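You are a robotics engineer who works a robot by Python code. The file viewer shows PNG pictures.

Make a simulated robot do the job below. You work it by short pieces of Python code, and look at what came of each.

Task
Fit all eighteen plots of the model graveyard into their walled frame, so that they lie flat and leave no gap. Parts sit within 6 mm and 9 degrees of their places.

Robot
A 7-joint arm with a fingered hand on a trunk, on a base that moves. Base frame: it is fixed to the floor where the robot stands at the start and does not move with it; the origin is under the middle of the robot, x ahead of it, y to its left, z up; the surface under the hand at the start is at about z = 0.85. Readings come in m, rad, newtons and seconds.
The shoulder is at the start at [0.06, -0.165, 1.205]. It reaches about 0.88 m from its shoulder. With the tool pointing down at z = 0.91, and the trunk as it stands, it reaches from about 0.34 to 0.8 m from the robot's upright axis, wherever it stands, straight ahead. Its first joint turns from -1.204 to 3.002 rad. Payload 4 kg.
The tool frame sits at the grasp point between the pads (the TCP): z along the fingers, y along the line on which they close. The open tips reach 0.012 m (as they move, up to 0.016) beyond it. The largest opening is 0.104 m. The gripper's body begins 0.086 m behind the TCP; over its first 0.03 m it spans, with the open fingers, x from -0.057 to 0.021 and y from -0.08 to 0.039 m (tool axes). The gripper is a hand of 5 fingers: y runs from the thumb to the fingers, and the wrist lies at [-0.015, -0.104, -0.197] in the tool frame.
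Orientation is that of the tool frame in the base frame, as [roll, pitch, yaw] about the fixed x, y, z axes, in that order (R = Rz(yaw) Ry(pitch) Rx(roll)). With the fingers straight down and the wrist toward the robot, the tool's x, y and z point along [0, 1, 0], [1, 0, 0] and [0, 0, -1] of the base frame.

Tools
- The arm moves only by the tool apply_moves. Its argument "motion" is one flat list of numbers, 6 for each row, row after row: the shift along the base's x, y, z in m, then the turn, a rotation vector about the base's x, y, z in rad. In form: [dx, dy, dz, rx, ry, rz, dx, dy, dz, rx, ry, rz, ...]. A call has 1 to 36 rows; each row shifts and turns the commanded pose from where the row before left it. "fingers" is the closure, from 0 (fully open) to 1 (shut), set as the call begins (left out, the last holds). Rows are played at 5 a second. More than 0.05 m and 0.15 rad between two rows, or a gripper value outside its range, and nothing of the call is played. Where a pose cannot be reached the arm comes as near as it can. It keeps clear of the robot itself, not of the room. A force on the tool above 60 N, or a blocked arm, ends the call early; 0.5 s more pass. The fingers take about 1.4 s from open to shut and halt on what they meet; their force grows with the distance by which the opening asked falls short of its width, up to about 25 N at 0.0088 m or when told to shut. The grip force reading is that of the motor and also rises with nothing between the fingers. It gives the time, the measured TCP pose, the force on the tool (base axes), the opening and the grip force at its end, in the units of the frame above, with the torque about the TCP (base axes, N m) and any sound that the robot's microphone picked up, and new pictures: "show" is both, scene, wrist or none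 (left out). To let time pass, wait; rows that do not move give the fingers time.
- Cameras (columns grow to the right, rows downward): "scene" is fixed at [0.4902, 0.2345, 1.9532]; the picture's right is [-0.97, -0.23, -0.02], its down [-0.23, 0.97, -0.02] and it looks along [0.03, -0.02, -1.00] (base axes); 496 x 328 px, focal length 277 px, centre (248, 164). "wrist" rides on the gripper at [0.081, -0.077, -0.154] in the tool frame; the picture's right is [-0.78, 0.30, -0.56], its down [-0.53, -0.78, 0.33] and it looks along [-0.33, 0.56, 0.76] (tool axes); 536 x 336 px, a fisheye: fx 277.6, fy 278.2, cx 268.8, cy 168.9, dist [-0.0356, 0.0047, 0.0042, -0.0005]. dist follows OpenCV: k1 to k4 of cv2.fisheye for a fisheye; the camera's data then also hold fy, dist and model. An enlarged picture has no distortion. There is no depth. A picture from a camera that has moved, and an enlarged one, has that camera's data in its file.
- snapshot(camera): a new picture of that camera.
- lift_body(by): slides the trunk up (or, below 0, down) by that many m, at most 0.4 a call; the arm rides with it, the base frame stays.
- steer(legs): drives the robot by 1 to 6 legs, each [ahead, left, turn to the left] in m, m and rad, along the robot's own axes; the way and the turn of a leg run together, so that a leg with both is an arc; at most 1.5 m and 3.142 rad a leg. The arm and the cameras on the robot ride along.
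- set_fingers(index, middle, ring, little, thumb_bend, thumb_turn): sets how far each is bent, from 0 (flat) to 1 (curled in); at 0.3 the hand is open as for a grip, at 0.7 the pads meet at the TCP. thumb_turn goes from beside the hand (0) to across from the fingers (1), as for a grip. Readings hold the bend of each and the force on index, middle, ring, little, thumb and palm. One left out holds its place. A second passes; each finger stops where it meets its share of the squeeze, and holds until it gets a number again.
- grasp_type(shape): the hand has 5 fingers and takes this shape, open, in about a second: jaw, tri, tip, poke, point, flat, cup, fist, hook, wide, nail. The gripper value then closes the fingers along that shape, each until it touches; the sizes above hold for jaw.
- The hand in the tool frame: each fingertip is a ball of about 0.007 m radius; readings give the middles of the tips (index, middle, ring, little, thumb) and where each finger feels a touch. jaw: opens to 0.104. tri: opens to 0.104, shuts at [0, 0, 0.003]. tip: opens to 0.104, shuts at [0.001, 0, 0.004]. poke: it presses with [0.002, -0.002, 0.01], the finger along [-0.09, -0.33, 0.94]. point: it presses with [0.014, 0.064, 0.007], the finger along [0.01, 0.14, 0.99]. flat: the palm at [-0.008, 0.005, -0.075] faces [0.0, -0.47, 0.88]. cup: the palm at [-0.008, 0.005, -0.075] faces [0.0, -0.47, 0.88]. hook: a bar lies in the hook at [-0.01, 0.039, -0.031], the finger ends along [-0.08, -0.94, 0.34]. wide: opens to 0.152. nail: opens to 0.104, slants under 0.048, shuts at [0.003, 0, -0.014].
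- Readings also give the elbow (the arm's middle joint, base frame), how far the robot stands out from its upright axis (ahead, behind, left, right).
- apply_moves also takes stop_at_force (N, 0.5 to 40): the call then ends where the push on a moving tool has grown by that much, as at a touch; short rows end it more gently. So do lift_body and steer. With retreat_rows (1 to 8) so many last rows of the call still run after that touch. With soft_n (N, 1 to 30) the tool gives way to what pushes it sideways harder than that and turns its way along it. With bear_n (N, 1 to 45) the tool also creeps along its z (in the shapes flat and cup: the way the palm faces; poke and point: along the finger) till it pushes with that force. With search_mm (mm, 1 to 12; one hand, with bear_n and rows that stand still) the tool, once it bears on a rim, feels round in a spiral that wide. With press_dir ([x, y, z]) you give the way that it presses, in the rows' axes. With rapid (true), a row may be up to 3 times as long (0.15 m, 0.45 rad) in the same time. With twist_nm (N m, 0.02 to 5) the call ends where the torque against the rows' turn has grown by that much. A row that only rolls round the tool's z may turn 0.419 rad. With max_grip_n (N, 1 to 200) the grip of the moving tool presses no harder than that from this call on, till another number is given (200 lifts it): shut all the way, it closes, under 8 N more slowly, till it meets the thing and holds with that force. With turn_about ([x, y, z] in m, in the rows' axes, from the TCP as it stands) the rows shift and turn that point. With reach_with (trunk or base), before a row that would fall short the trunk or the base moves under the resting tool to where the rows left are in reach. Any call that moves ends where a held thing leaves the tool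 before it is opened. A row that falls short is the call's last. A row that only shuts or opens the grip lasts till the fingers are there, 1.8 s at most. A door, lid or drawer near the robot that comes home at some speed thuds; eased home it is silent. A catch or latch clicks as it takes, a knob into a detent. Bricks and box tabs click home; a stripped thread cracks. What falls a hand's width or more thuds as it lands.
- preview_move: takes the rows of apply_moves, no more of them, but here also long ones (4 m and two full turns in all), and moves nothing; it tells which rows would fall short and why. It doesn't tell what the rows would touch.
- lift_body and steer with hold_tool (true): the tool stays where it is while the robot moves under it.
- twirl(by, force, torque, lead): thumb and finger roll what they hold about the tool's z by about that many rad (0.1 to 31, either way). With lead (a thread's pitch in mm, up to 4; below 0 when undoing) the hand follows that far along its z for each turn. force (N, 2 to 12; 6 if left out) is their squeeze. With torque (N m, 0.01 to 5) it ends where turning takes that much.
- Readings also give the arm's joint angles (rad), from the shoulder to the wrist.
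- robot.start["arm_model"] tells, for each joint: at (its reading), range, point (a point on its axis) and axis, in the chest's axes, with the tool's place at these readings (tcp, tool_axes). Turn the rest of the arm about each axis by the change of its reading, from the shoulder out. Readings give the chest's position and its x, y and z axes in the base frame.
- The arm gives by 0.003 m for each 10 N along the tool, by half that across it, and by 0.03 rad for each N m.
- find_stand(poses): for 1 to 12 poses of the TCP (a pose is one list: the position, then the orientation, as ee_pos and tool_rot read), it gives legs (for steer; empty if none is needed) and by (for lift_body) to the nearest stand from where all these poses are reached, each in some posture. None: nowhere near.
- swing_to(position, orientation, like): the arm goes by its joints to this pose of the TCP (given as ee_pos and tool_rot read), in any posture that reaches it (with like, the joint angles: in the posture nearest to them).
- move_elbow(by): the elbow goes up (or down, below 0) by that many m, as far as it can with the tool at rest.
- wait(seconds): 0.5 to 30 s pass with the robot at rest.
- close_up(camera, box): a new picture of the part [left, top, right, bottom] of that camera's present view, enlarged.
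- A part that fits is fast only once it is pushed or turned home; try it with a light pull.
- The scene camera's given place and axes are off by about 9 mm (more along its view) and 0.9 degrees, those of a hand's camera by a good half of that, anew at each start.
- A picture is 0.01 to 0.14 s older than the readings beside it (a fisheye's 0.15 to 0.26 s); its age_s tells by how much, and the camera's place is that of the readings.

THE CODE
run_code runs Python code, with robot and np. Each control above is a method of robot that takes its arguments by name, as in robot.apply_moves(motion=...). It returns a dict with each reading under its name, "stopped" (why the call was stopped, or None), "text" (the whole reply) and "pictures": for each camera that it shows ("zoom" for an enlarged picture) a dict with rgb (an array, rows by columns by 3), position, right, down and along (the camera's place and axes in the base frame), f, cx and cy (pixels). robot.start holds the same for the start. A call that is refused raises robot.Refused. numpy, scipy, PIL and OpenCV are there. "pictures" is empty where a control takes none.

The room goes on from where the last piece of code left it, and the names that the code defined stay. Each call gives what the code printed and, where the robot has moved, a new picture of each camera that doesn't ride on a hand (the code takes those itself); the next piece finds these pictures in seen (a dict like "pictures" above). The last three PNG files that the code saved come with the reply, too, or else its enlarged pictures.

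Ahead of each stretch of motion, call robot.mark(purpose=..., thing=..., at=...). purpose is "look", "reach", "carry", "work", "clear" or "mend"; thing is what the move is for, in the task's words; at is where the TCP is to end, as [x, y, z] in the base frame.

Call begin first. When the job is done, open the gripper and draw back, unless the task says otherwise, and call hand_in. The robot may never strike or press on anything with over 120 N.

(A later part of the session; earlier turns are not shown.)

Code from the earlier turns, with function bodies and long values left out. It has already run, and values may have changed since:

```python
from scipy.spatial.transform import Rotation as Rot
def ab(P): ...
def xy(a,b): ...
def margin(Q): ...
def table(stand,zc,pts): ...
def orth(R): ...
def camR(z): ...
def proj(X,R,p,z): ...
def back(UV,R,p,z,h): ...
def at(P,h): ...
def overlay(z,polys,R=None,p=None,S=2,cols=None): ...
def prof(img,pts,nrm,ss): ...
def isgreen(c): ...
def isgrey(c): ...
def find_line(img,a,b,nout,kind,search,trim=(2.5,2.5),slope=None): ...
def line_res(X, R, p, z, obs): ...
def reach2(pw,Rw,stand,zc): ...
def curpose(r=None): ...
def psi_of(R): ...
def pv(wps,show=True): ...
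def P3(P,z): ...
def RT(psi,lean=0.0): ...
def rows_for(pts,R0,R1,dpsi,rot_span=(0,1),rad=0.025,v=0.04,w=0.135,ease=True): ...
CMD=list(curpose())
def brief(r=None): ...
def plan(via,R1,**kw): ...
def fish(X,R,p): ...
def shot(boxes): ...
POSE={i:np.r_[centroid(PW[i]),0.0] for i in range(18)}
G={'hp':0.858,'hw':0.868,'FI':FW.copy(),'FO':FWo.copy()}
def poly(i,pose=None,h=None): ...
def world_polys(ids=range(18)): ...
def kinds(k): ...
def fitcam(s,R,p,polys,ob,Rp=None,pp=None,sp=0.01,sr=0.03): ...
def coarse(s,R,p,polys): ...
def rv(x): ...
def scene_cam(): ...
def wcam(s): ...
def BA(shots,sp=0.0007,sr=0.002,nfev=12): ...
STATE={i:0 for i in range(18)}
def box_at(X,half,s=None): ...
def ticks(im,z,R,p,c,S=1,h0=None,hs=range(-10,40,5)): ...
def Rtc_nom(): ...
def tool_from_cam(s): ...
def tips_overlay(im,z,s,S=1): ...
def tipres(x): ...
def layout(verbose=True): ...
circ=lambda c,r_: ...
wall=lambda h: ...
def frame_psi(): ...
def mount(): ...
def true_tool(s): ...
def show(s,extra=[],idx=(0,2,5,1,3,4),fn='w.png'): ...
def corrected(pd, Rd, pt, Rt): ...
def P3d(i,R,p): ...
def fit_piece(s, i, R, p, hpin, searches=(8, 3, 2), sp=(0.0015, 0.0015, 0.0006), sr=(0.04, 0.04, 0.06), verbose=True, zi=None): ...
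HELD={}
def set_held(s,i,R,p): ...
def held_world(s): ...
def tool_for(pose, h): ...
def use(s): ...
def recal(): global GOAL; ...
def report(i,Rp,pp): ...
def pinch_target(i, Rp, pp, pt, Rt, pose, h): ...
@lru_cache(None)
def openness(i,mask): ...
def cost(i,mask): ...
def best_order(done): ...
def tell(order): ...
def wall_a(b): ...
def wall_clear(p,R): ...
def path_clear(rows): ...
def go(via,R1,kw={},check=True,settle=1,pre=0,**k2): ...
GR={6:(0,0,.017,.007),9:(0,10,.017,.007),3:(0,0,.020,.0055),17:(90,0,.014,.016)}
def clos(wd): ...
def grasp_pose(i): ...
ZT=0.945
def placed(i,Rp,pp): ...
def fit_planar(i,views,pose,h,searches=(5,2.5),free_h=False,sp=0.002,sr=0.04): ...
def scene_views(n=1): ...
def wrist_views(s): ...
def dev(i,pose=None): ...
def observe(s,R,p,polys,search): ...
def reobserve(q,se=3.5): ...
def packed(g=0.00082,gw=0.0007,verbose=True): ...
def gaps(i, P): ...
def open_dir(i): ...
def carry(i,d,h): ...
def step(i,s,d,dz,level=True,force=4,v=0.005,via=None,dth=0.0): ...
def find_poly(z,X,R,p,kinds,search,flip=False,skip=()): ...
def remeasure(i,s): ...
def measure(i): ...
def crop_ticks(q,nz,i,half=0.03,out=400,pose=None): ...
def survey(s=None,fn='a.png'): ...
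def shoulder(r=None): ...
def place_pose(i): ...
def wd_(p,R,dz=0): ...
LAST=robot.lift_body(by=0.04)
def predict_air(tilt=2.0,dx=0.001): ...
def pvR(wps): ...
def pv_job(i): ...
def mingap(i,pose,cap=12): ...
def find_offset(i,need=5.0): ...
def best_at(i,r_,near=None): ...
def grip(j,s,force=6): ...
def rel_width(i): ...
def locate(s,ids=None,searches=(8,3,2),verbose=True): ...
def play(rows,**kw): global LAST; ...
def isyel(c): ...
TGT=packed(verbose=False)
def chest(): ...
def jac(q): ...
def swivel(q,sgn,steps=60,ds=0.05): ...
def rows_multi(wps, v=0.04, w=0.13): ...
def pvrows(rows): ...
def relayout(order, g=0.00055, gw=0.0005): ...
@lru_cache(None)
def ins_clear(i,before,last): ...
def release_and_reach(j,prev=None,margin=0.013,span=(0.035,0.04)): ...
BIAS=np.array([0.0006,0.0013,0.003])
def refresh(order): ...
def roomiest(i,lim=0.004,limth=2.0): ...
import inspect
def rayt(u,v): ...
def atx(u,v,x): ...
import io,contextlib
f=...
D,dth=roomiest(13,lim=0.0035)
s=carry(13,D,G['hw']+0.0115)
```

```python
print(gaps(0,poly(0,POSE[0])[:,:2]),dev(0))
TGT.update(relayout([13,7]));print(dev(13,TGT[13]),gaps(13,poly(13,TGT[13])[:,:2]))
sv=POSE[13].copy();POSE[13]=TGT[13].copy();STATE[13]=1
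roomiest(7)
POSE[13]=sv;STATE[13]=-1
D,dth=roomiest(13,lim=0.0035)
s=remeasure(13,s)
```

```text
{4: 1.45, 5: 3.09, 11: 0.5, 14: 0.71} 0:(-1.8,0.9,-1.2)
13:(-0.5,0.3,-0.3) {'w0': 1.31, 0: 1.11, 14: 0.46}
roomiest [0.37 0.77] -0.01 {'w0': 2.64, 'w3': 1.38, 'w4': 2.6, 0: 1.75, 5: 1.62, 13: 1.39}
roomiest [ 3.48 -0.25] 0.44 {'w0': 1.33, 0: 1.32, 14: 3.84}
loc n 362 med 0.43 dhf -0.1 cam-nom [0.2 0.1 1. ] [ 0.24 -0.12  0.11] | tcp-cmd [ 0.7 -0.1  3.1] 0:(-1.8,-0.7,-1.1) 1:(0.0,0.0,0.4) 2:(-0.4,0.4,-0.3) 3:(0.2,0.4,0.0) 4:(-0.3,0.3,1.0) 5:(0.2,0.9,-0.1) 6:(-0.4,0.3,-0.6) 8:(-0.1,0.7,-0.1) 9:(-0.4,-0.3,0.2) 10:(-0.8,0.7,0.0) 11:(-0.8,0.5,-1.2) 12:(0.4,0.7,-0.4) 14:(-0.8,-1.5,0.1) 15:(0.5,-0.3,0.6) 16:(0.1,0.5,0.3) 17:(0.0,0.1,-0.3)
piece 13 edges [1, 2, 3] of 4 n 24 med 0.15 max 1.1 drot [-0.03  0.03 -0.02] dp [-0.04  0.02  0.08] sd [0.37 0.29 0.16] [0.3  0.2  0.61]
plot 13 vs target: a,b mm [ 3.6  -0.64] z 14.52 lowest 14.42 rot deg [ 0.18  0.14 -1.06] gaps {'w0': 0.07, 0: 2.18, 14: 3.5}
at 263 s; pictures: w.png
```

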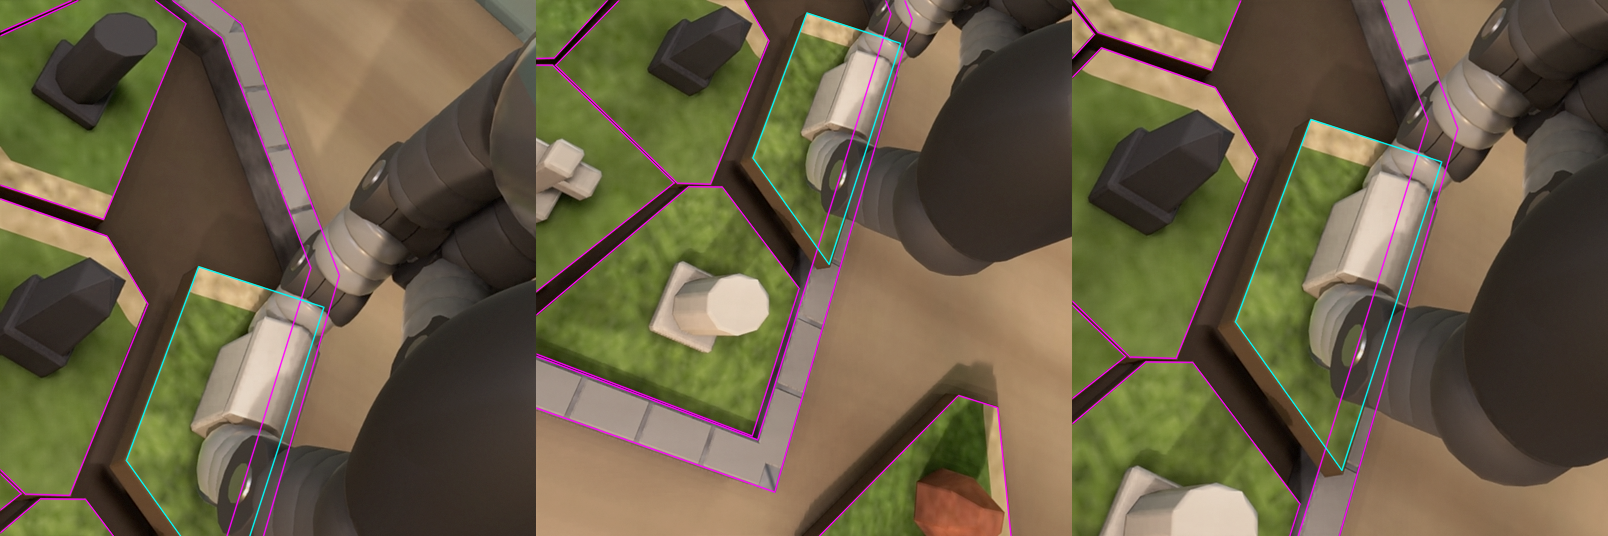

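```python
s=step(13,s,D+xy(0,0.0005),0.0093,level=False,force=3,dth=dth,via=np.r_[xy(0,0.0002),0.003])
```

```text
[5 rows, wall 166] t=263.7 stop=None p=[0.519  0.0099 0.8934] psi=0.7 err_mm=[-0.8 -0.5  1.4] err_deg=[-0.15  0.07  0.02] F=[-0.6, 0.3, 0.0] w=0.0157 ff=[6.9, 0.0, 0.1, 0.0, 6.7, 0.0] q=[0.99, 1.621, -2.176, 2.124, -0.37, -0.77, 2.126]
mean F [0.0, -0.28, -0.46]
loc n 374 med 0.44 dhf -0.04 cam-nom [1.5 0.1 0.7] [ 0.13 -0.04  0.07] | tcp-cmd [-0.4  0.8  2.7] 0:(-1.8,-0.7,-1.1) 1:(-0.0,-0.0,0.4) 2:(-0.4,0.4,-0.4) 3:(0.2,0.3,0.1) 4:(-0.3,0.3,1.0) 5:(0.2,0.9,-0.0) 6:(-0.4,0.2,-0.6) 8:(-0.2,0.7,-0.1) 9:(-0.4,-0.3,0.2) 10:(-0.8,0.6,0.0) 11:(-0.8,0.5,-1.1) 12:(0.3,0.7,-0.4) 14:(-0.8,-1.6,0.1) 15:(0.5,-0.4,0.7) 16:(0.1,0.5,0.3) 17:(-0.0,0.1,-0.3)
piece 13 edges [1, 2, 3] of 4 n 24 med 0.15 max 1.3 drot [0.06 0.1  0.  ] dp [-0.03  0.03  0.06] sd [0.37 0.29 0.16] [0.3  0.19 0.61]
plot 13 vs target: a,b mm [2.59 1.57] z 8.98 lowest 8.75 rot deg [0.29 0.31 0.26] gaps {'w0': 3.04, 0: -0.53, 14: 2.27}
at 264 s; pictures: scene, w.png
```

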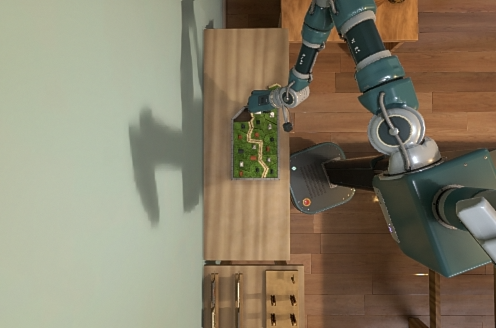

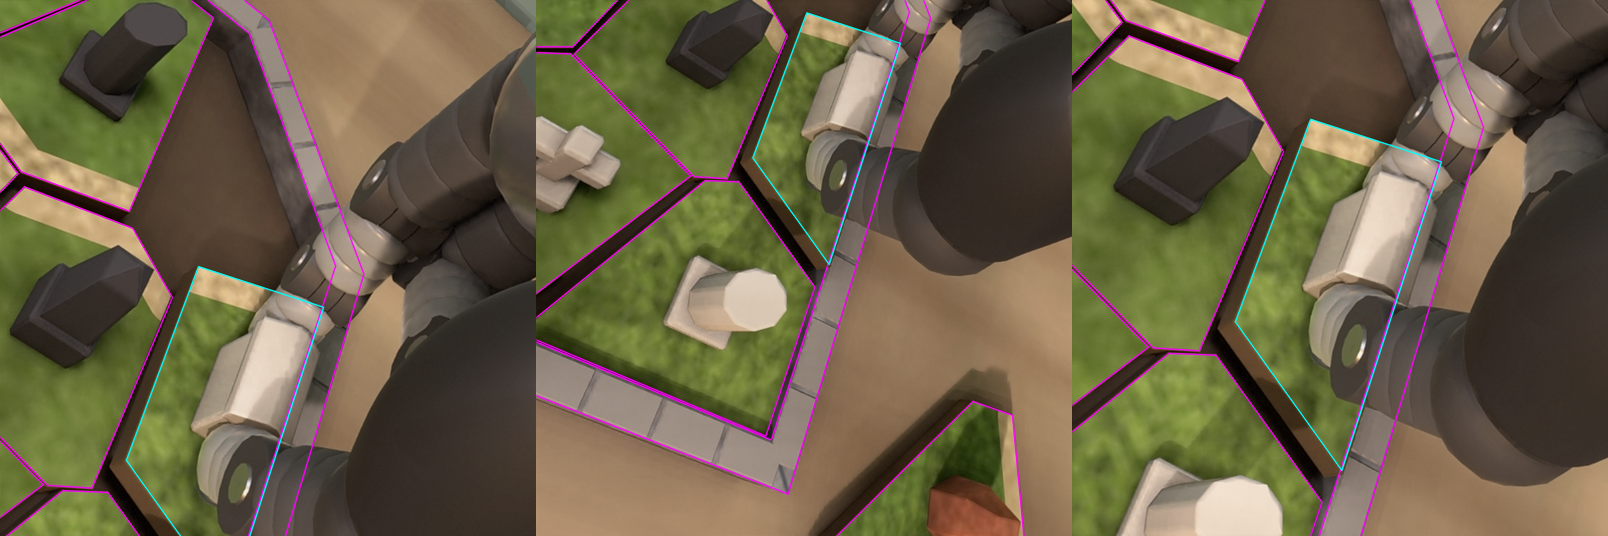

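```python
s=step(13,s,D+xy(-0.0006,-0.0006),0.001,level=False,force=3,dth=dth,via=np.r_[0,0,0.008])
```

```text
[6 rows, wall 165] t=265.2 stop=None p=[0.5189 0.009  0.8858] psi=0.7 err_mm=[-1.7  0.8  1.7] err_deg=[-0.15  0.07 -0.16] F=[0.0, -0.4, -0.1] w=0.0151 ff=[6.2, 0.0, 0.0, 0.1, 6.1, 0.1] q=[0.981, 1.599, -2.183, 2.096, -0.391, -0.77, 2.159]
mean F [0.07, 0.03, -0.07]
loc n 356 med 0.43 dhf -0.14 cam-nom [0.2 0.8 0.9] [ 0.01 -0.05  0.09] | tcp-cmd [0.4 1.9 2.5] 0:(-1.8,-0.8,-1.1) 1:(0.0,-0.0,0.3) 2:(-0.4,0.4,-0.3) 3:(0.2,0.4,0.0) 4:(-0.3,0.3,1.0) 5:(0.2,0.9,-0.0) 6:(-0.4,0.3,-0.6) 8:(-0.2,0.7,-0.1) 9:(-0.4,-0.3,0.2) 10:(-0.8,0.6,0.1) 11:(-0.8,0.5,-1.2) 12:(0.3,0.7,-0.5) 14:(-0.8,-1.6,0.1) 15:(0.5,-0.4,0.7) 16:(0.1,0.5,0.3) 17:(-0.1,0.2,-0.3)
piece 13 edges [1, 2, 3] of 4 n 24 med 0.2 max 1.4 drot [ 0.08 -0.48  1.45] dp [-0.26 -0.27  0.02] sd [0.39 0.29 0.16] [0.29 0.2  0.61]
plot 13 vs target: a,b mm [ 3.67 -0.17] z 0.87 lowest 0.66 rot deg [ 0.36 -0.14  1.68] gaps {'w0': 0.64, 0: 0.75, 14: 3.87}
at 265 s; pictures: scene, w.png
```

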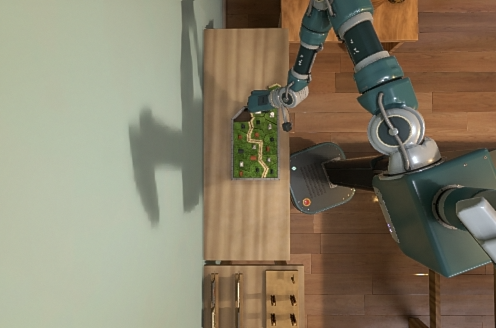

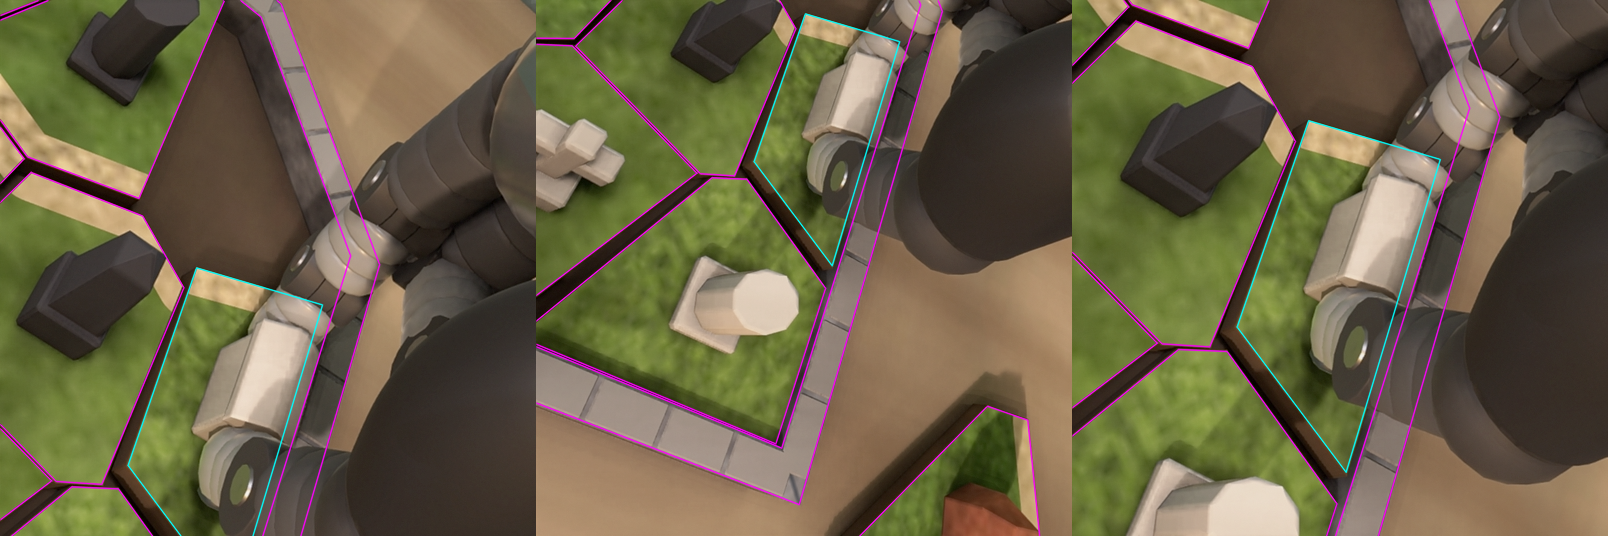

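```python
s=step(13,s,xy(-0.0005,-0.0002),-0.0003,level=False,v=0.003,force=3,dth=0.3,via=np.r_[xy(0.001,0),0.0012])
```

```text
[5 rows, wall 167] t=266.4 stop=None p=[0.5153 0.007  0.8837] psi=-0.2 err_mm=[-1.2 -0.3  0.8] err_deg=[-0.05  0.16  0.24] F=[0.6, -0.4, -0.1] w=0.0151 ff=[6.6, 0.0, 0.0, 0.0, 6.1, 0.0] q=[0.972, 1.592, -2.189, 2.101, -0.393, -0.792, 2.18]
mean F [0.46, -0.18, 0.22]
loc n 346 med 0.45 dhf -0.21 cam-nom [0.2 0.5 0.3] [-0.   -0.04 -0.07] | tcp-cmd [0.8 1.4 2.4] 0:(-1.8,-0.8,-1.2) 1:(-0.0,-0.1,0.3) 2:(-0.4,0.4,-0.3) 3:(0.1,0.4,0.0) 4:(-0.3,0.3,1.0) 5:(0.2,0.9,0.0) 6:(-0.5,0.3,-0.6) 8:(-0.2,0.7,-0.1) 9:(-0.4,-0.3,0.2) 10:(-0.9,0.6,0.1) 11:(-0.8,0.4,-1.2) 12:(0.3,0.7,-0.5) 14:(-1.1,-1.5,0.2) 15:(0.5,-0.4,0.7) 16:(0.0,0.5,0.3) 17:(-0.1,0.2,-0.3)
piece 13 edges [1, 2, 3] of 4 n 24 med 0.18 max 1.4 drot [-0.47 -0.15  0.2 ] dp [ 0.09 -0.05 -0.  ] sd [0.38 0.29 0.16] [0.29 0.2  0.61]
plot 13 vs target: a,b mm [-0.11 -0.87] z -0.38 lowest -0.51 rot deg [-0.08 -0.26  0.87] gaps {'w0': 0.44, 0: 1.51, 14: 1.12}
at 266 s; pictures: scene, w.png
```

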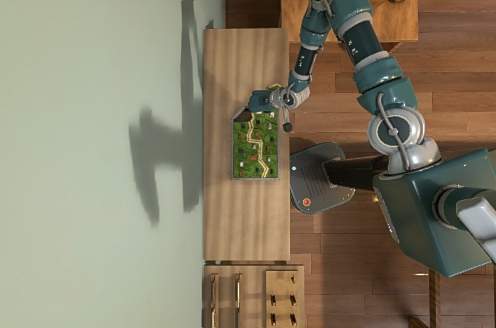

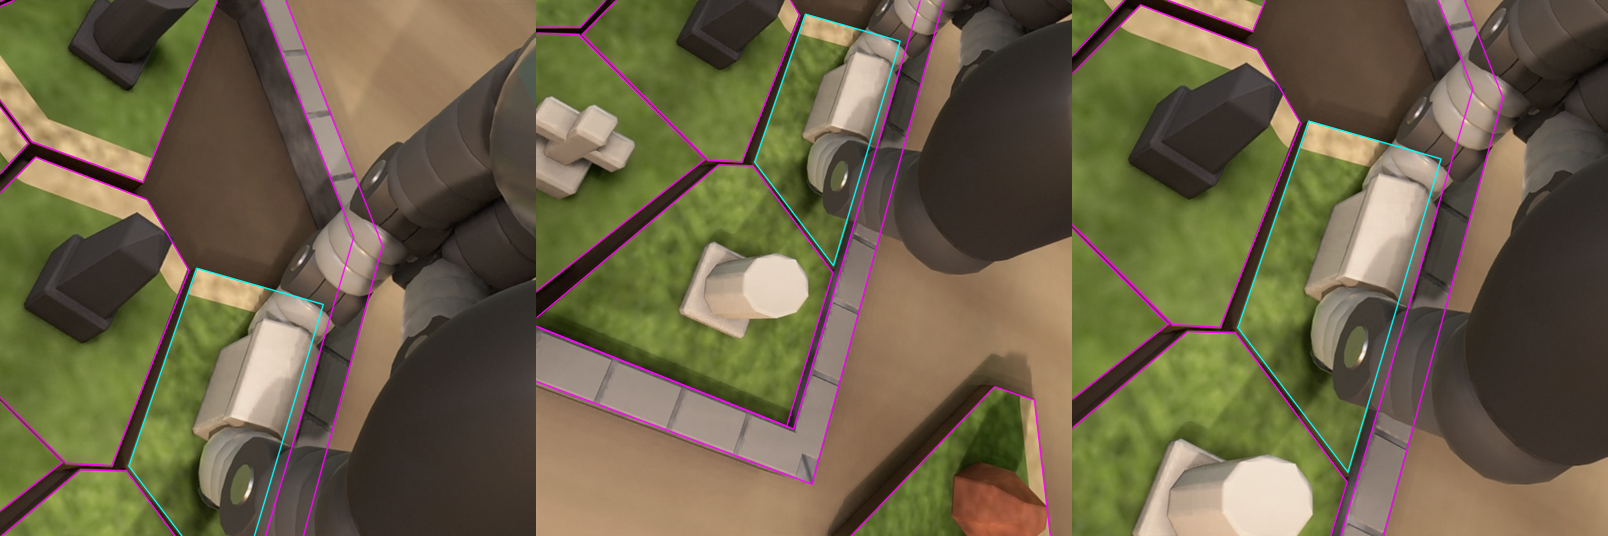

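```python
placed(13,s['Rp'],s['pp']);print(dev(13))
TGT.update(relayout([7]));roomiest(7)
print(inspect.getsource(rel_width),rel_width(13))
for pp_ in (0,-60):
    GR[7]=(pp_,10,0.0105,0.017)
    pg,Rg=grasp_pose(7);pl_,Rl=place_pose(7)
    rows=plan([P3(CMD[0],ZT),P3(pg,ZT-0.005),pg],Rg,rot_span=(0.035,0.04),rad=0.018)
    print(pp_,np.round(ab(pg),3),psi_of(Rg),len(rows),pvrows(rows),'|',pv_job(7),wall_clear(pl_,Rl))
GR[7]=(0,10,0.0105,0.017)
print(robot.start['arm_model'])
```

```text
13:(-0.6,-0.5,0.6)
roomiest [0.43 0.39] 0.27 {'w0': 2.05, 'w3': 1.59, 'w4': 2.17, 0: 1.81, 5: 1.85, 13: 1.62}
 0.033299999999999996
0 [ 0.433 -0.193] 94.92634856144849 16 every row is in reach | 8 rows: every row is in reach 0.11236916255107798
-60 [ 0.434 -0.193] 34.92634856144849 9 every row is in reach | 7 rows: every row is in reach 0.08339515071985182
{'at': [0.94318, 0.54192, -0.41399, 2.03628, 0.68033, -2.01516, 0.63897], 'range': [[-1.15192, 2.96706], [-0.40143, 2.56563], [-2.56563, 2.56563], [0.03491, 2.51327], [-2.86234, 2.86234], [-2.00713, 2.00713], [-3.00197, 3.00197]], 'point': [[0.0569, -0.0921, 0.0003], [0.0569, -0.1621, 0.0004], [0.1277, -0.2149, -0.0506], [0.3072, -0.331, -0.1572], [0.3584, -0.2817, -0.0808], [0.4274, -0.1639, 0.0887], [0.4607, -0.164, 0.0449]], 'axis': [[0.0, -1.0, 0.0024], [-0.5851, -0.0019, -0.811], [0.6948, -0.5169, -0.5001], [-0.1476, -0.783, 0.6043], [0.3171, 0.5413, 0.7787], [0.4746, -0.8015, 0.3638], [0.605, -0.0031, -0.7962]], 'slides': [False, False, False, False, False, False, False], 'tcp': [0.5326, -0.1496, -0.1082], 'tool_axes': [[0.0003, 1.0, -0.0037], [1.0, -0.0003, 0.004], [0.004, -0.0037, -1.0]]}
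at 266 s; pictures: scene
```

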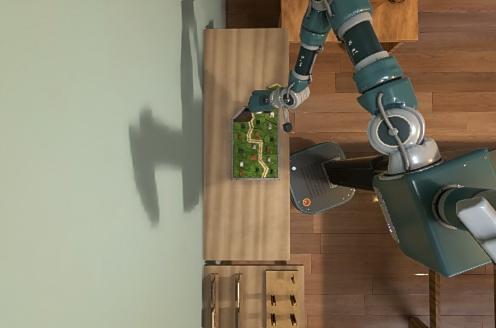

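```python
pg,Rg=grasp_pose(7);pl_,Rl=place_pose(7)
r1=plan([P3(CMD[0],ZT),P3(pg,ZT-0.005),pg],Rg,rot_span=(0.035,0.04),rad=0.018)
sv=list(CMD);CMD[0],CMD[1]=pg,Rg
try: r2=plan([P3(pg,0.935),P3(pl_,0.935),pl_+[0,0,0.014]],Rl,rot_span=(0.035,0.035),rad=0.018)
finally: CMD[0],CMD[1]=sv
txt=pvrows(np.vstack([r1,r2]));print(len(r1),len(r2),txt)
if 'every row is in reach' in txt:
    s=release_and_reach(7,13);show(s,idx=(6,3,4));survey()
```

```text
16 16 every row is in reach
released at 0.0347
[18 rows, wall 169] t=272.2 stop=None p=[ 0.4632 -0.0928  0.8747] psi=95.1 err_mm=[-1.9 -2.2  2.7] err_deg=[-0.02 -0.04  0.21] F=[-0.3, -0.3, -0.4] w=0.0347 ff=[0.0, 0.1, 0.0, 0.0, 0.1, 0.1] q=[1.459, 1.812, -2.567, 1.625, -0.353, 0.658, 0.485]
loc n 60 med 0.25 dhf 0.11 cam-nom [-0.4 -0.4  0.7] [ 0.04 -0.09 -0.08] | tcp-cmd [-1.4 -0.8  3.9] 0:(-1.8,-0.8,-1.2) 1:(0.3,0.1,0.3) 2:(-0.4,0.4,-0.3) 3:(0.1,0.4,0.0) 4:(-0.3,0.3,1.0) 5:(0.2,0.9,0.0) 6:(-0.5,0.3,-0.6) 8:(-0.2,0.7,-0.1) 9:(-0.5,-0.2,-0.0) 10:(-1.4,0.7,0.3) 11:(-0.8,0.2,-1.0) 12:(0.3,0.7,-0.5) 14:(-1.1,-1.5,0.2) 15:(0.7,-0.2,0.6) 16:(0.0,0.5,0.3) 17:(-0.1,0.2,-0.3)
grasp error in tool axes mm [ 1.99 -1.38 -3.25]
survey vs target 0:(-1.3,-0.5,-0.8) 1:(-0.1,0.3,1.1)? 2:(-0.1,0.8,-0.3) 3:(0.2,1.0,0.3) 4:(-0.1,0.5,0.5) 5:(0.5,0.8,0.4) 6:(-0.5,1.1,-1.0) 8:(-0.1,0.8,-0.2) 9:(-1.0,-0.6,-0.5) 10:(-1.2,0.9,-0.0) 11:(-1.0,0.3,-0.8) 12:(1.1,0.8,-0.2) 13:(-0.2,-0.3,0.7) 14:(-1.5,-1.3,-0.1)? 15:(0.5,0.1,0.0) 16:(0.3,0.9,0.2) 17:(0.8,0.3,0.3)
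at 272 s; pictures: scene, w.png, a.png
```

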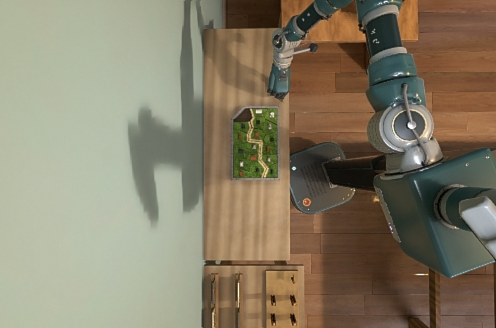

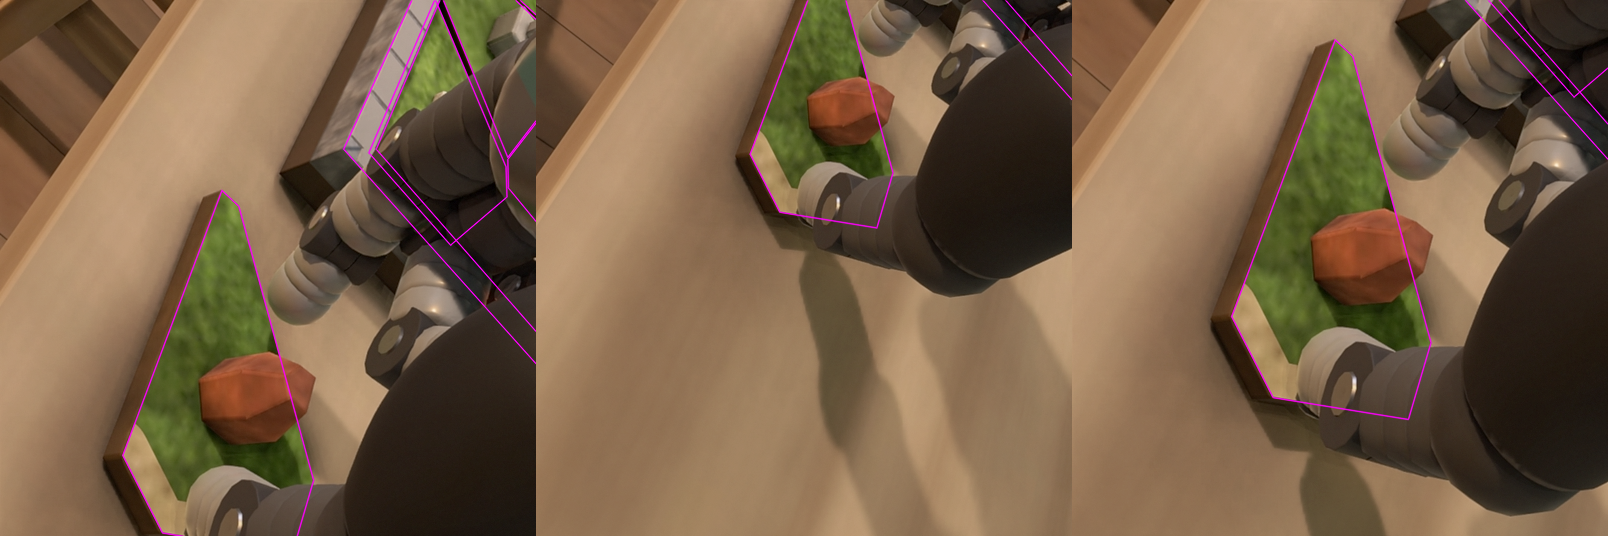

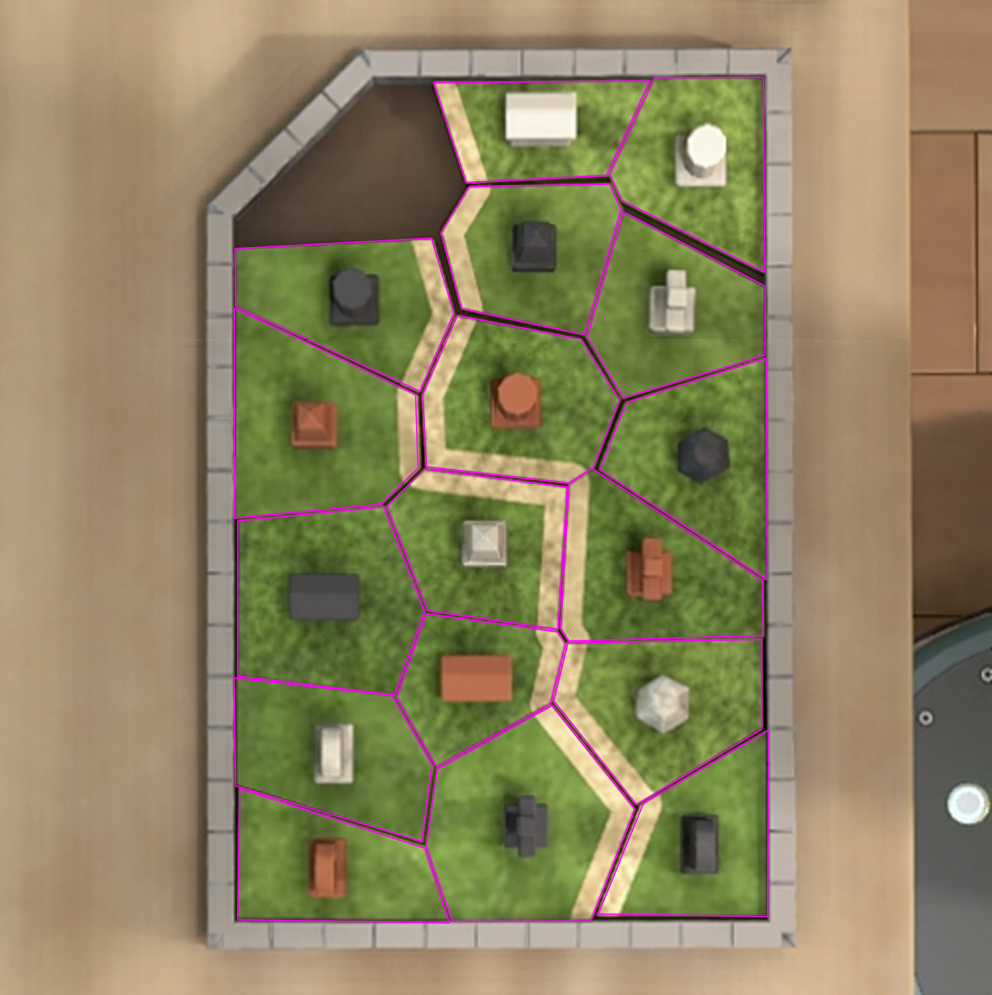

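```python
s['use']=True
with contextlib.redirect_stdout(io.StringIO()) as f: refresh([7])
print('\n'.join(f.getvalue().split('\n')[-4:]))
locate(s,[7])
s=grip(7,s,7)
print(HELD['p']+HELD['R']@np.array([0,0,HELD['hpin']]),HELD['hpin'])
D,dth=roomiest(7)
pd,Rd=tool_for(TGT[7]+np.r_[D,0],G['hw']+0.0115);pc=pd-BIAS
zt=max(G['hf']+0.052+(pd[2]-G['hw']-0.0115),pc[2]+0.02)
rows=plan([P3(CMD[0],zt),P3(pc,zt),pc],Rd,rot_span=(0.035,0.035),rad=0.018);print(len(rows),zt,pvrows(rows))
```

```text
gaps mm [0.9998 1.299 ] rms 0.06192807455239475 max 0.18419129468680642
7:(-0.7,0.6,0.5)
[0.1255 0.2705 0.1711 0.2251 0.0638] [134.8913  90.0443  89.8576  90.013  135.1939]

loc n 36 med 0.16 dhf 0.0 cam-nom [-0.3 -0.4  0.7] [ 0.06 -0.1  -0.06] | tcp-cmd [-1.3 -0.8  3.9] 
t=275.0 stop=None p=[ 0.4661 -0.0887  0.8727] psi=95.1 err_mm=[-0.9 -0.2  3.5] err_deg=[-0.02 -0.04  0.21] F=[-0.3, 1.2, 0.2] w=0.0125 ff=[5.8, 0.1, 0.0, 0.1, 5.7, 0.0] q=[1.433, 1.78, -2.567, 1.618, -0.293, 0.644, 0.445]
[0.0015, 0.0126, 0.0045] [-0.0005, -0.0148, 0.0032] [[0.0011, 0.0079, 0.0045], None, None, None, [0.0005, -0.0077, 0.003]]
loc n 6 med 0.06 dhf 0.0 cam-nom [-0.5  0.4  0.3] [0.01 0.01 0.01] | tcp-cmd [-0.6 -0.3  4. ] 
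grasp error mm [-0.82  0.18  0.04]
piece 7 edges [0, 1, 2, 3, 5] of 6 n 38 med 0.26 max 1.1 drot [-0.77  0.57  0.72] dp [-0.52  1.43  0.36] sd [0.1  0.13 0.09] [0.07 0.08 0.14]
[0.0011 0.0003 0.0031] 0.010607377580581834
roomiest [0.49 0.44] 0.31 {'w0': 1.98, 'w3': 1.55, 'w4': 2.0, 0: 1.71, 5: 1.84, 13: 1.6}
16 0.9368700643482379 every row is in reach
at 275 s; pictures: scene, g.png
```

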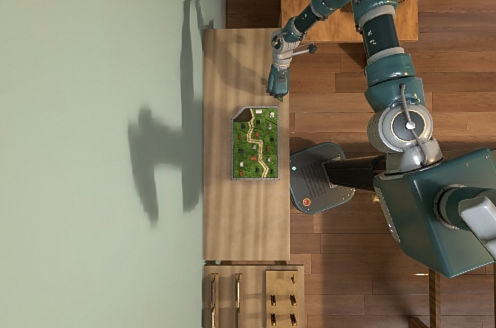

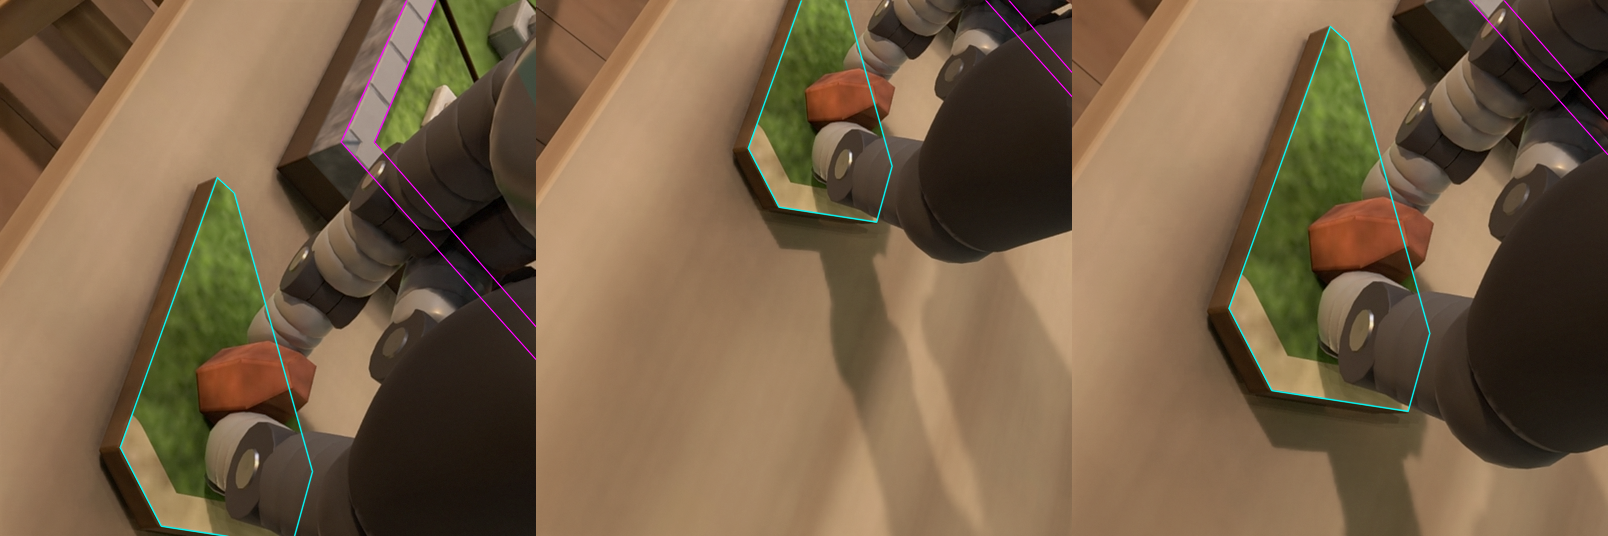

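```python
predict_air(1.0,0.0)
s=carry(7,D,G['hw']+0.0115)
```

```text
planned gap 1.4364006520226624
[18 rows, wall 115] t=279.5 stop=None p=[0.5662 0.0335 0.8965] psi=-0.0 err_mm=[ 0.2 -1.7  0.3] err_deg=[-0.16 -0.08  0.1 ] F=[-0.4, 0.1, -0.1] w=0.0126 ff=[6.2, 0.0, 0.0, 0.1, 6.2, 0.0] q=[1.33, 1.457, -2.395, 2.089, -0.072, -0.974, 1.895]
loc n 280 med 0.52 dhf -0.17 cam-nom [0.6 0.1 1. ] [ 0.08 -0.07  0.09] | tcp-cmd [1.6 0.5 2. ] 0:(-1.7,-0.6,-1.1) 1:(0.1,0.1,0.4) 2:(-0.4,0.7,-0.3) 3:(0.2,1.0,0.3) 4:(-0.2,0.5,1.0) 5:(0.3,1.0,-0.1) 6:(-0.6,0.6,-0.6) 8:(-0.1,0.9,-0.1) 9:(-1.0,-0.6,-0.5) 10:(-0.7,0.9,0.1) 11:(-0.7,0.6,-1.2) 12:(0.5,0.9,-0.5) 13:(-1.1,-0.7,0.2) 14:(-0.9,-1.3,0.2) 15:(0.7,0.1,0.1) 16:(0.2,0.7,0.1) 17:(0.1,0.5,-0.5)
piece 7 edges [0, 1, 2, 3, 5] of 6 n 36 med 0.26 max 1.5 drot [-0.72  0.3  -0.47] dp [ 0.17  0.2  -0.17] sd [0.13 0.1  0.09] [0.08 0.08 0.14]
plot 7 vs target: a,b mm [ 1.37 -0.58] z 13.16 lowest 12.52 rot deg [-0.84  0.33 -0.33] gaps {'w0': 1.19, 'w3': 0.43, 'w4': 0.85, 0: 3.3, 5: 3.34, 13: 2.58}
at 280 s; pictures: scene, w.png
```

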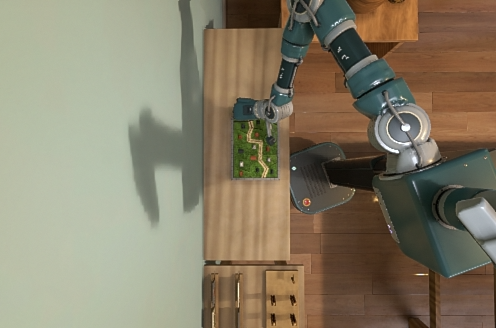

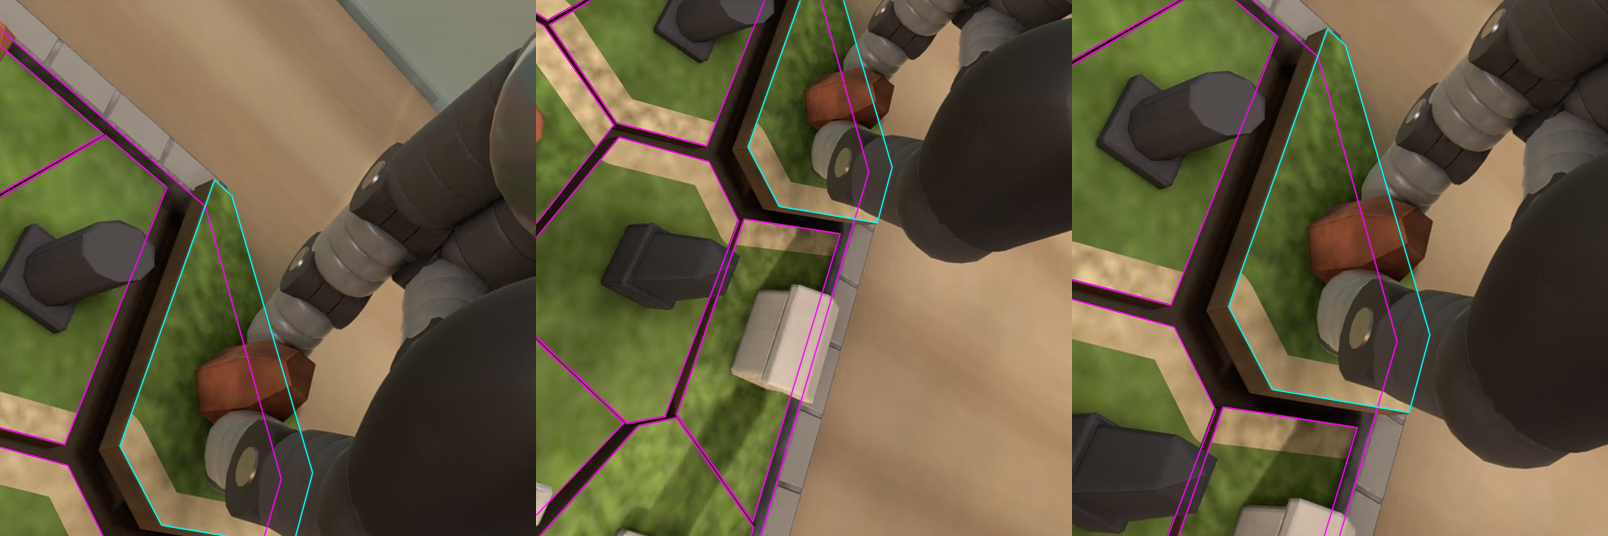

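```python
D,dth=roomiest(7)
s=step(7,s,D+xy(-0.0002,-0.0002),0.0095,level=True,force=3,dth=dth,via=np.r_[0,0,0.0028])
```

```text
roomiest [0.28 0.41] 0.12 {'w0': 2.02, 'w3': 1.69, 'w4': 2.2, 0: 1.83, 5: 1.96, 13: 1.75}
[5 rows, wall 116] t=280.7 stop=None p=[0.5645 0.0359 0.8946] psi=0.4 err_mm=[0.  0.4 2.1] err_deg=[-0.14  0.33  0.07] F=[0.5, -0.5, -0.2] w=0.0133 ff=[6.2, 0.1, 0.0, 0.0, 6.2, 0.0] q=[1.22, 1.466, -2.288, 2.087, -0.098, -0.958, 1.901]
mean F [0.41, -0.16, -0.48]
loc n 296 med 0.49 dhf -0.15 cam-nom [0.6 0.4 0.5] [ 0.11 -0.12  0.08] | tcp-cmd [0.6 1.2 2.1] 0:(-1.8,-0.6,-1.1) 1:(0.0,0.2,0.5) 2:(-0.5,0.6,-0.3) 3:(0.2,1.0,0.3) 4:(-0.2,0.5,0.9) 5:(0.2,1.0,-0.1) 6:(-0.7,0.6,-0.5) 8:(-0.1,0.9,-0.1) 9:(-1.0,-0.6,-0.5) 10:(-0.7,0.9,0.1) 11:(-0.8,0.6,-1.2) 12:(0.4,0.9,-0.5) 13:(-1.2,-0.7,0.1) 14:(-1.0,-1.3,0.2) 15:(0.6,0.1,0.1) 16:(0.2,0.7,0.1) 17:(-0.0,0.4,-0.5)
piece 7 edges [0, 1, 2, 3, 5] of 6 n 36 med 0.31 max 2.5 drot [ 0.92  0.46 -2.46] dp [-0.06  0.44 -0.02] sd [0.13 0.1  0.09] [0.09 0.08 0.15]
plot 7 vs target: a,b mm [-0.74  1.85] z 9.52 lowest 9.0 rot deg [ 0.97  0.65 -2.29] gaps {'w0': 3.8, 'w3': 1.85, 'w4': 2.7, 0: 0.26, 5: 0.27, 13: 0.76}
at 281 s; pictures: scene, w.png
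```

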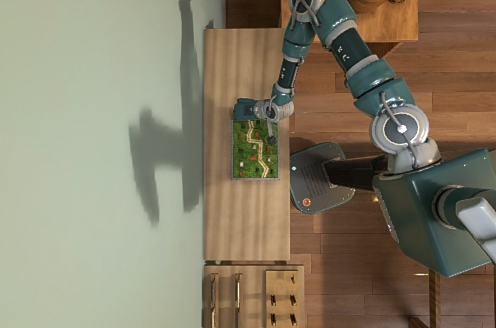

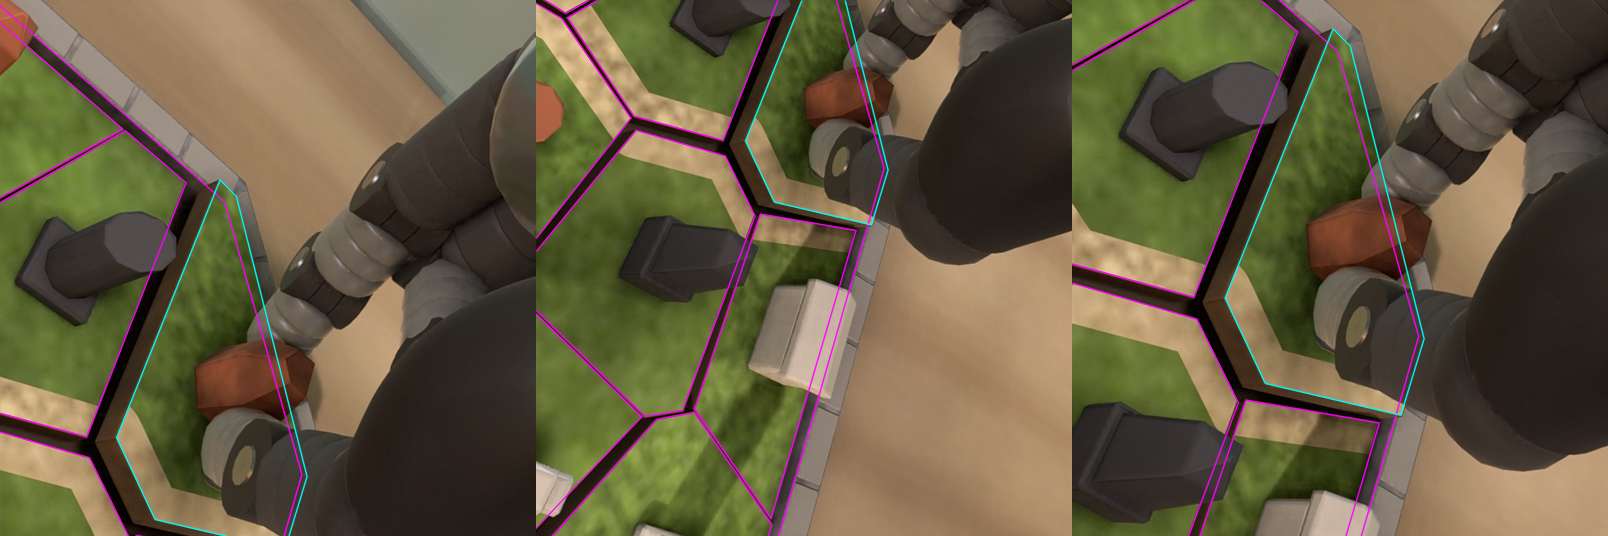

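```python
pose=TGT[7]+np.r_[D+xy(0.0002,-0.0002),np.radians(dth-0.3)]
pd,Rd=pinch_target(7,s['Rp'],s['pp'],s['pt'],s['Rt'],pose,G['hf']+0.001)
pc,Rc=corrected(pd,Rd,s['pt'],s['Rt'])
up=np.r_[pc[:2],CMD[0][2]]
rows=[np.r_[up-CMD[0],Rot.from_matrix(Rc@CMD[1].T).as_rotvec()],np.zeros(6)]+[np.r_[0,0,(pc[2]-up[2])/3,0,0,0]]*3+[np.zeros(6)]*2
print(np.round(rows[0],4),pvrows(rows))
play(np.array(rows),stop_at_force=3);brief();print(LAST.get('mean force'))
s=measure(7)
```

```text
[ 0.0015 -0.0011  0.     -0.      0.      0.0367] every row is in reach
t=282.5 stop=None p=[0.5654 0.0345 0.8858] psi=2.2 err_mm=[-0.6  0.1  1.8] err_deg=[-0.07  0.23 -0.18] F=[0.4, -0.6, -0.1] w=0.0132 ff=[5.9, 0.0, 0.0, 0.1, 5.9, 0.0] q=[1.019, 1.457, -2.103, 2.051, -0.14, -0.925, 1.899]
[0.46, -0.11, -0.41]
loc n 290 med 0.54 dhf -0.16 cam-nom [0.3 0.3 0.5] [-0.05 -0.05  0.1 ] | tcp-cmd [0.5 2.2 2.3] 0:(-1.8,-0.6,-1.2) 1:(-0.0,0.1,0.4) 2:(-0.5,0.6,-0.4) 3:(0.2,1.0,0.3) 4:(-0.3,0.5,0.9) 5:(0.2,1.0,-0.1) 6:(-0.7,0.5,-0.5) 8:(-0.2,1.0,-0.2) 9:(-1.0,-0.6,-0.5) 10:(-0.8,0.9,0.1) 11:(-0.8,0.6,-1.3) 12:(0.3,0.9,-0.5) 13:(-1.3,-0.7,0.4) 14:(-1.1,-1.3,0.1) 15:(0.6,0.1,0.1) 16:(0.1,0.7,0.1) 17:(-0.1,0.4,-0.5)
piece 7 edges [0, 1, 2, 3, 5] of 6 n 32 med 0.36 max 1.4 drot [-0.65  0.16 -0.27] dp [-0.36  0.44  0.66] sd [0.14 0.11 0.11] [0.11 0.11 0.19]
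plot 7 vs target: a,b mm [0.32 1.75] z 1.86 lowest 1.63 rot deg [ 0.4   0.62 -0.76] gaps {'w0': 3.6, 'w3': 1.33, 'w4': 2.94, 0: 1.34, 5: 0.92, 13: 2.27}
at 283 s; pictures: scene, w.png
```

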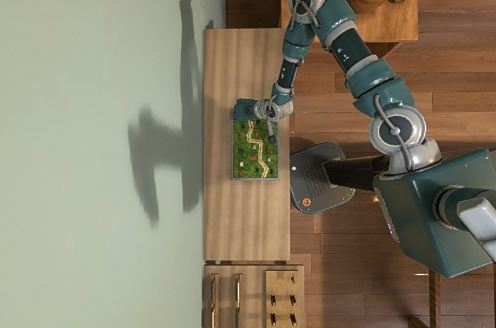

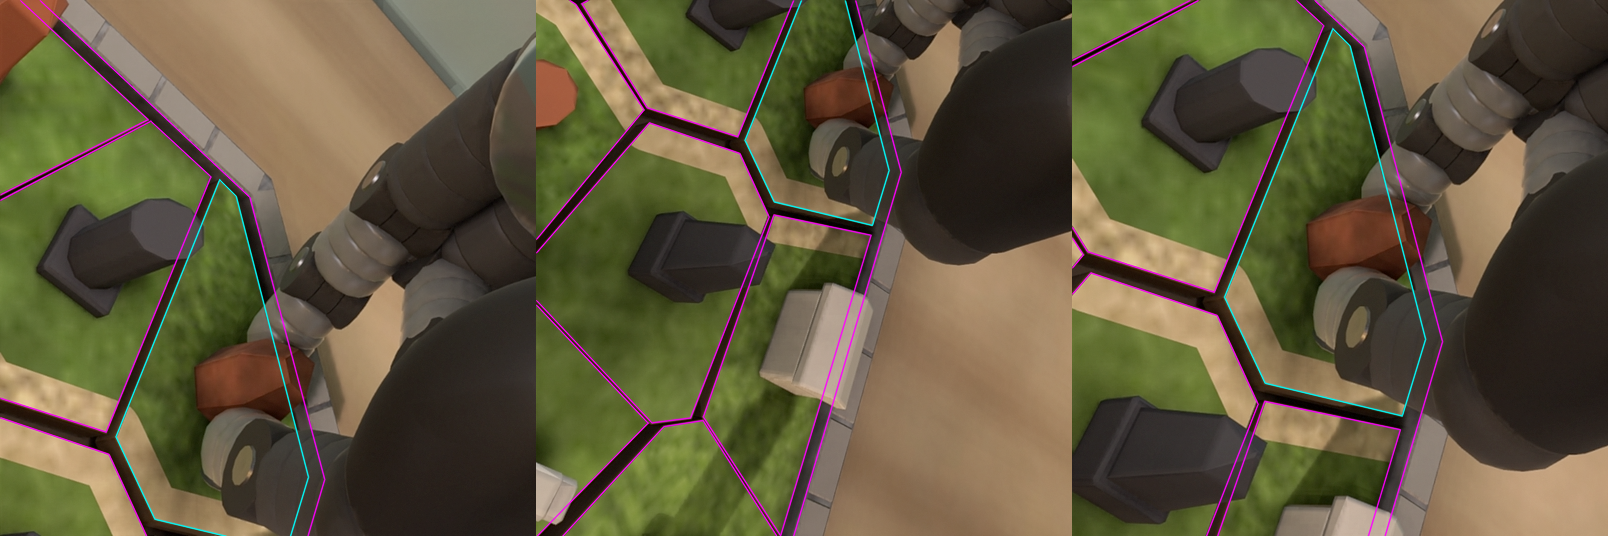

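```python
s=step(7,s,D+xy(-0.0002,0),-0.0002,level=False,v=0.003,force=3,dth=0.0)
```

```text
[5 rows, wall 116] t=283.7 stop=None p=[0.567  0.0335 0.8841] psi=3.3 err_mm=[1.  0.4 2.2] err_deg=[0.02 0.31 0.08] F=[-0.8, 0.7, -0.4] w=0.012 ff=[6.0, 0.1, 0.1, 0.0, 6.0, 0.0] q=[1.018, 1.463, -2.103, 2.042, -0.152, -0.904, 1.894]
mean F [-0.18, -0.47, -0.2]
loc n 280 med 0.55 dhf -0.24 cam-nom [-0.   1.1  0.6] [ 0.04 -0.02  0.06] | tcp-cmd [0.9 1.8 2.9] 0:(-1.9,-0.7,-1.2) 1:(-0.1,0.1,0.4) 2:(-0.6,0.6,-0.4) 3:(0.2,1.0,0.3) 4:(-0.3,0.5,0.9) 5:(0.2,1.0,-0.1) 6:(-0.8,0.6,-0.5) 8:(-0.2,1.0,-0.2) 9:(-1.0,-0.6,-0.5) 10:(-0.9,0.9,0.1) 11:(-0.8,0.6,-1.3) 12:(0.3,0.9,-0.5) 13:(-1.4,-0.7,0.4) 14:(-1.1,-1.4,0.1) 15:(0.6,0.1,0.1) 16:(0.0,0.7,0.1) 17:(-0.2,0.4,-0.5)
piece 7 edges [0, 1, 2, 3, 5] of 6 n 30 med 0.52 max 1.4 drot [-0.23 -1.02  1.52] dp [-0.05 -0.33 -0.24] sd [0.16 0.13 0.12] [0.13 0.14 0.23]
plot 7 vs target: a,b mm [ 0.26 -0.31] z 0.17 lowest 0.01 rot deg [ 0.17 -0.27  1.76] gaps {'w0': 0.73, 'w3': 2.29, 'w4': 1.06, 0: 2.18, 5: 1.5, 13: 1.41}
at 284 s; pictures: scene, w.png
```

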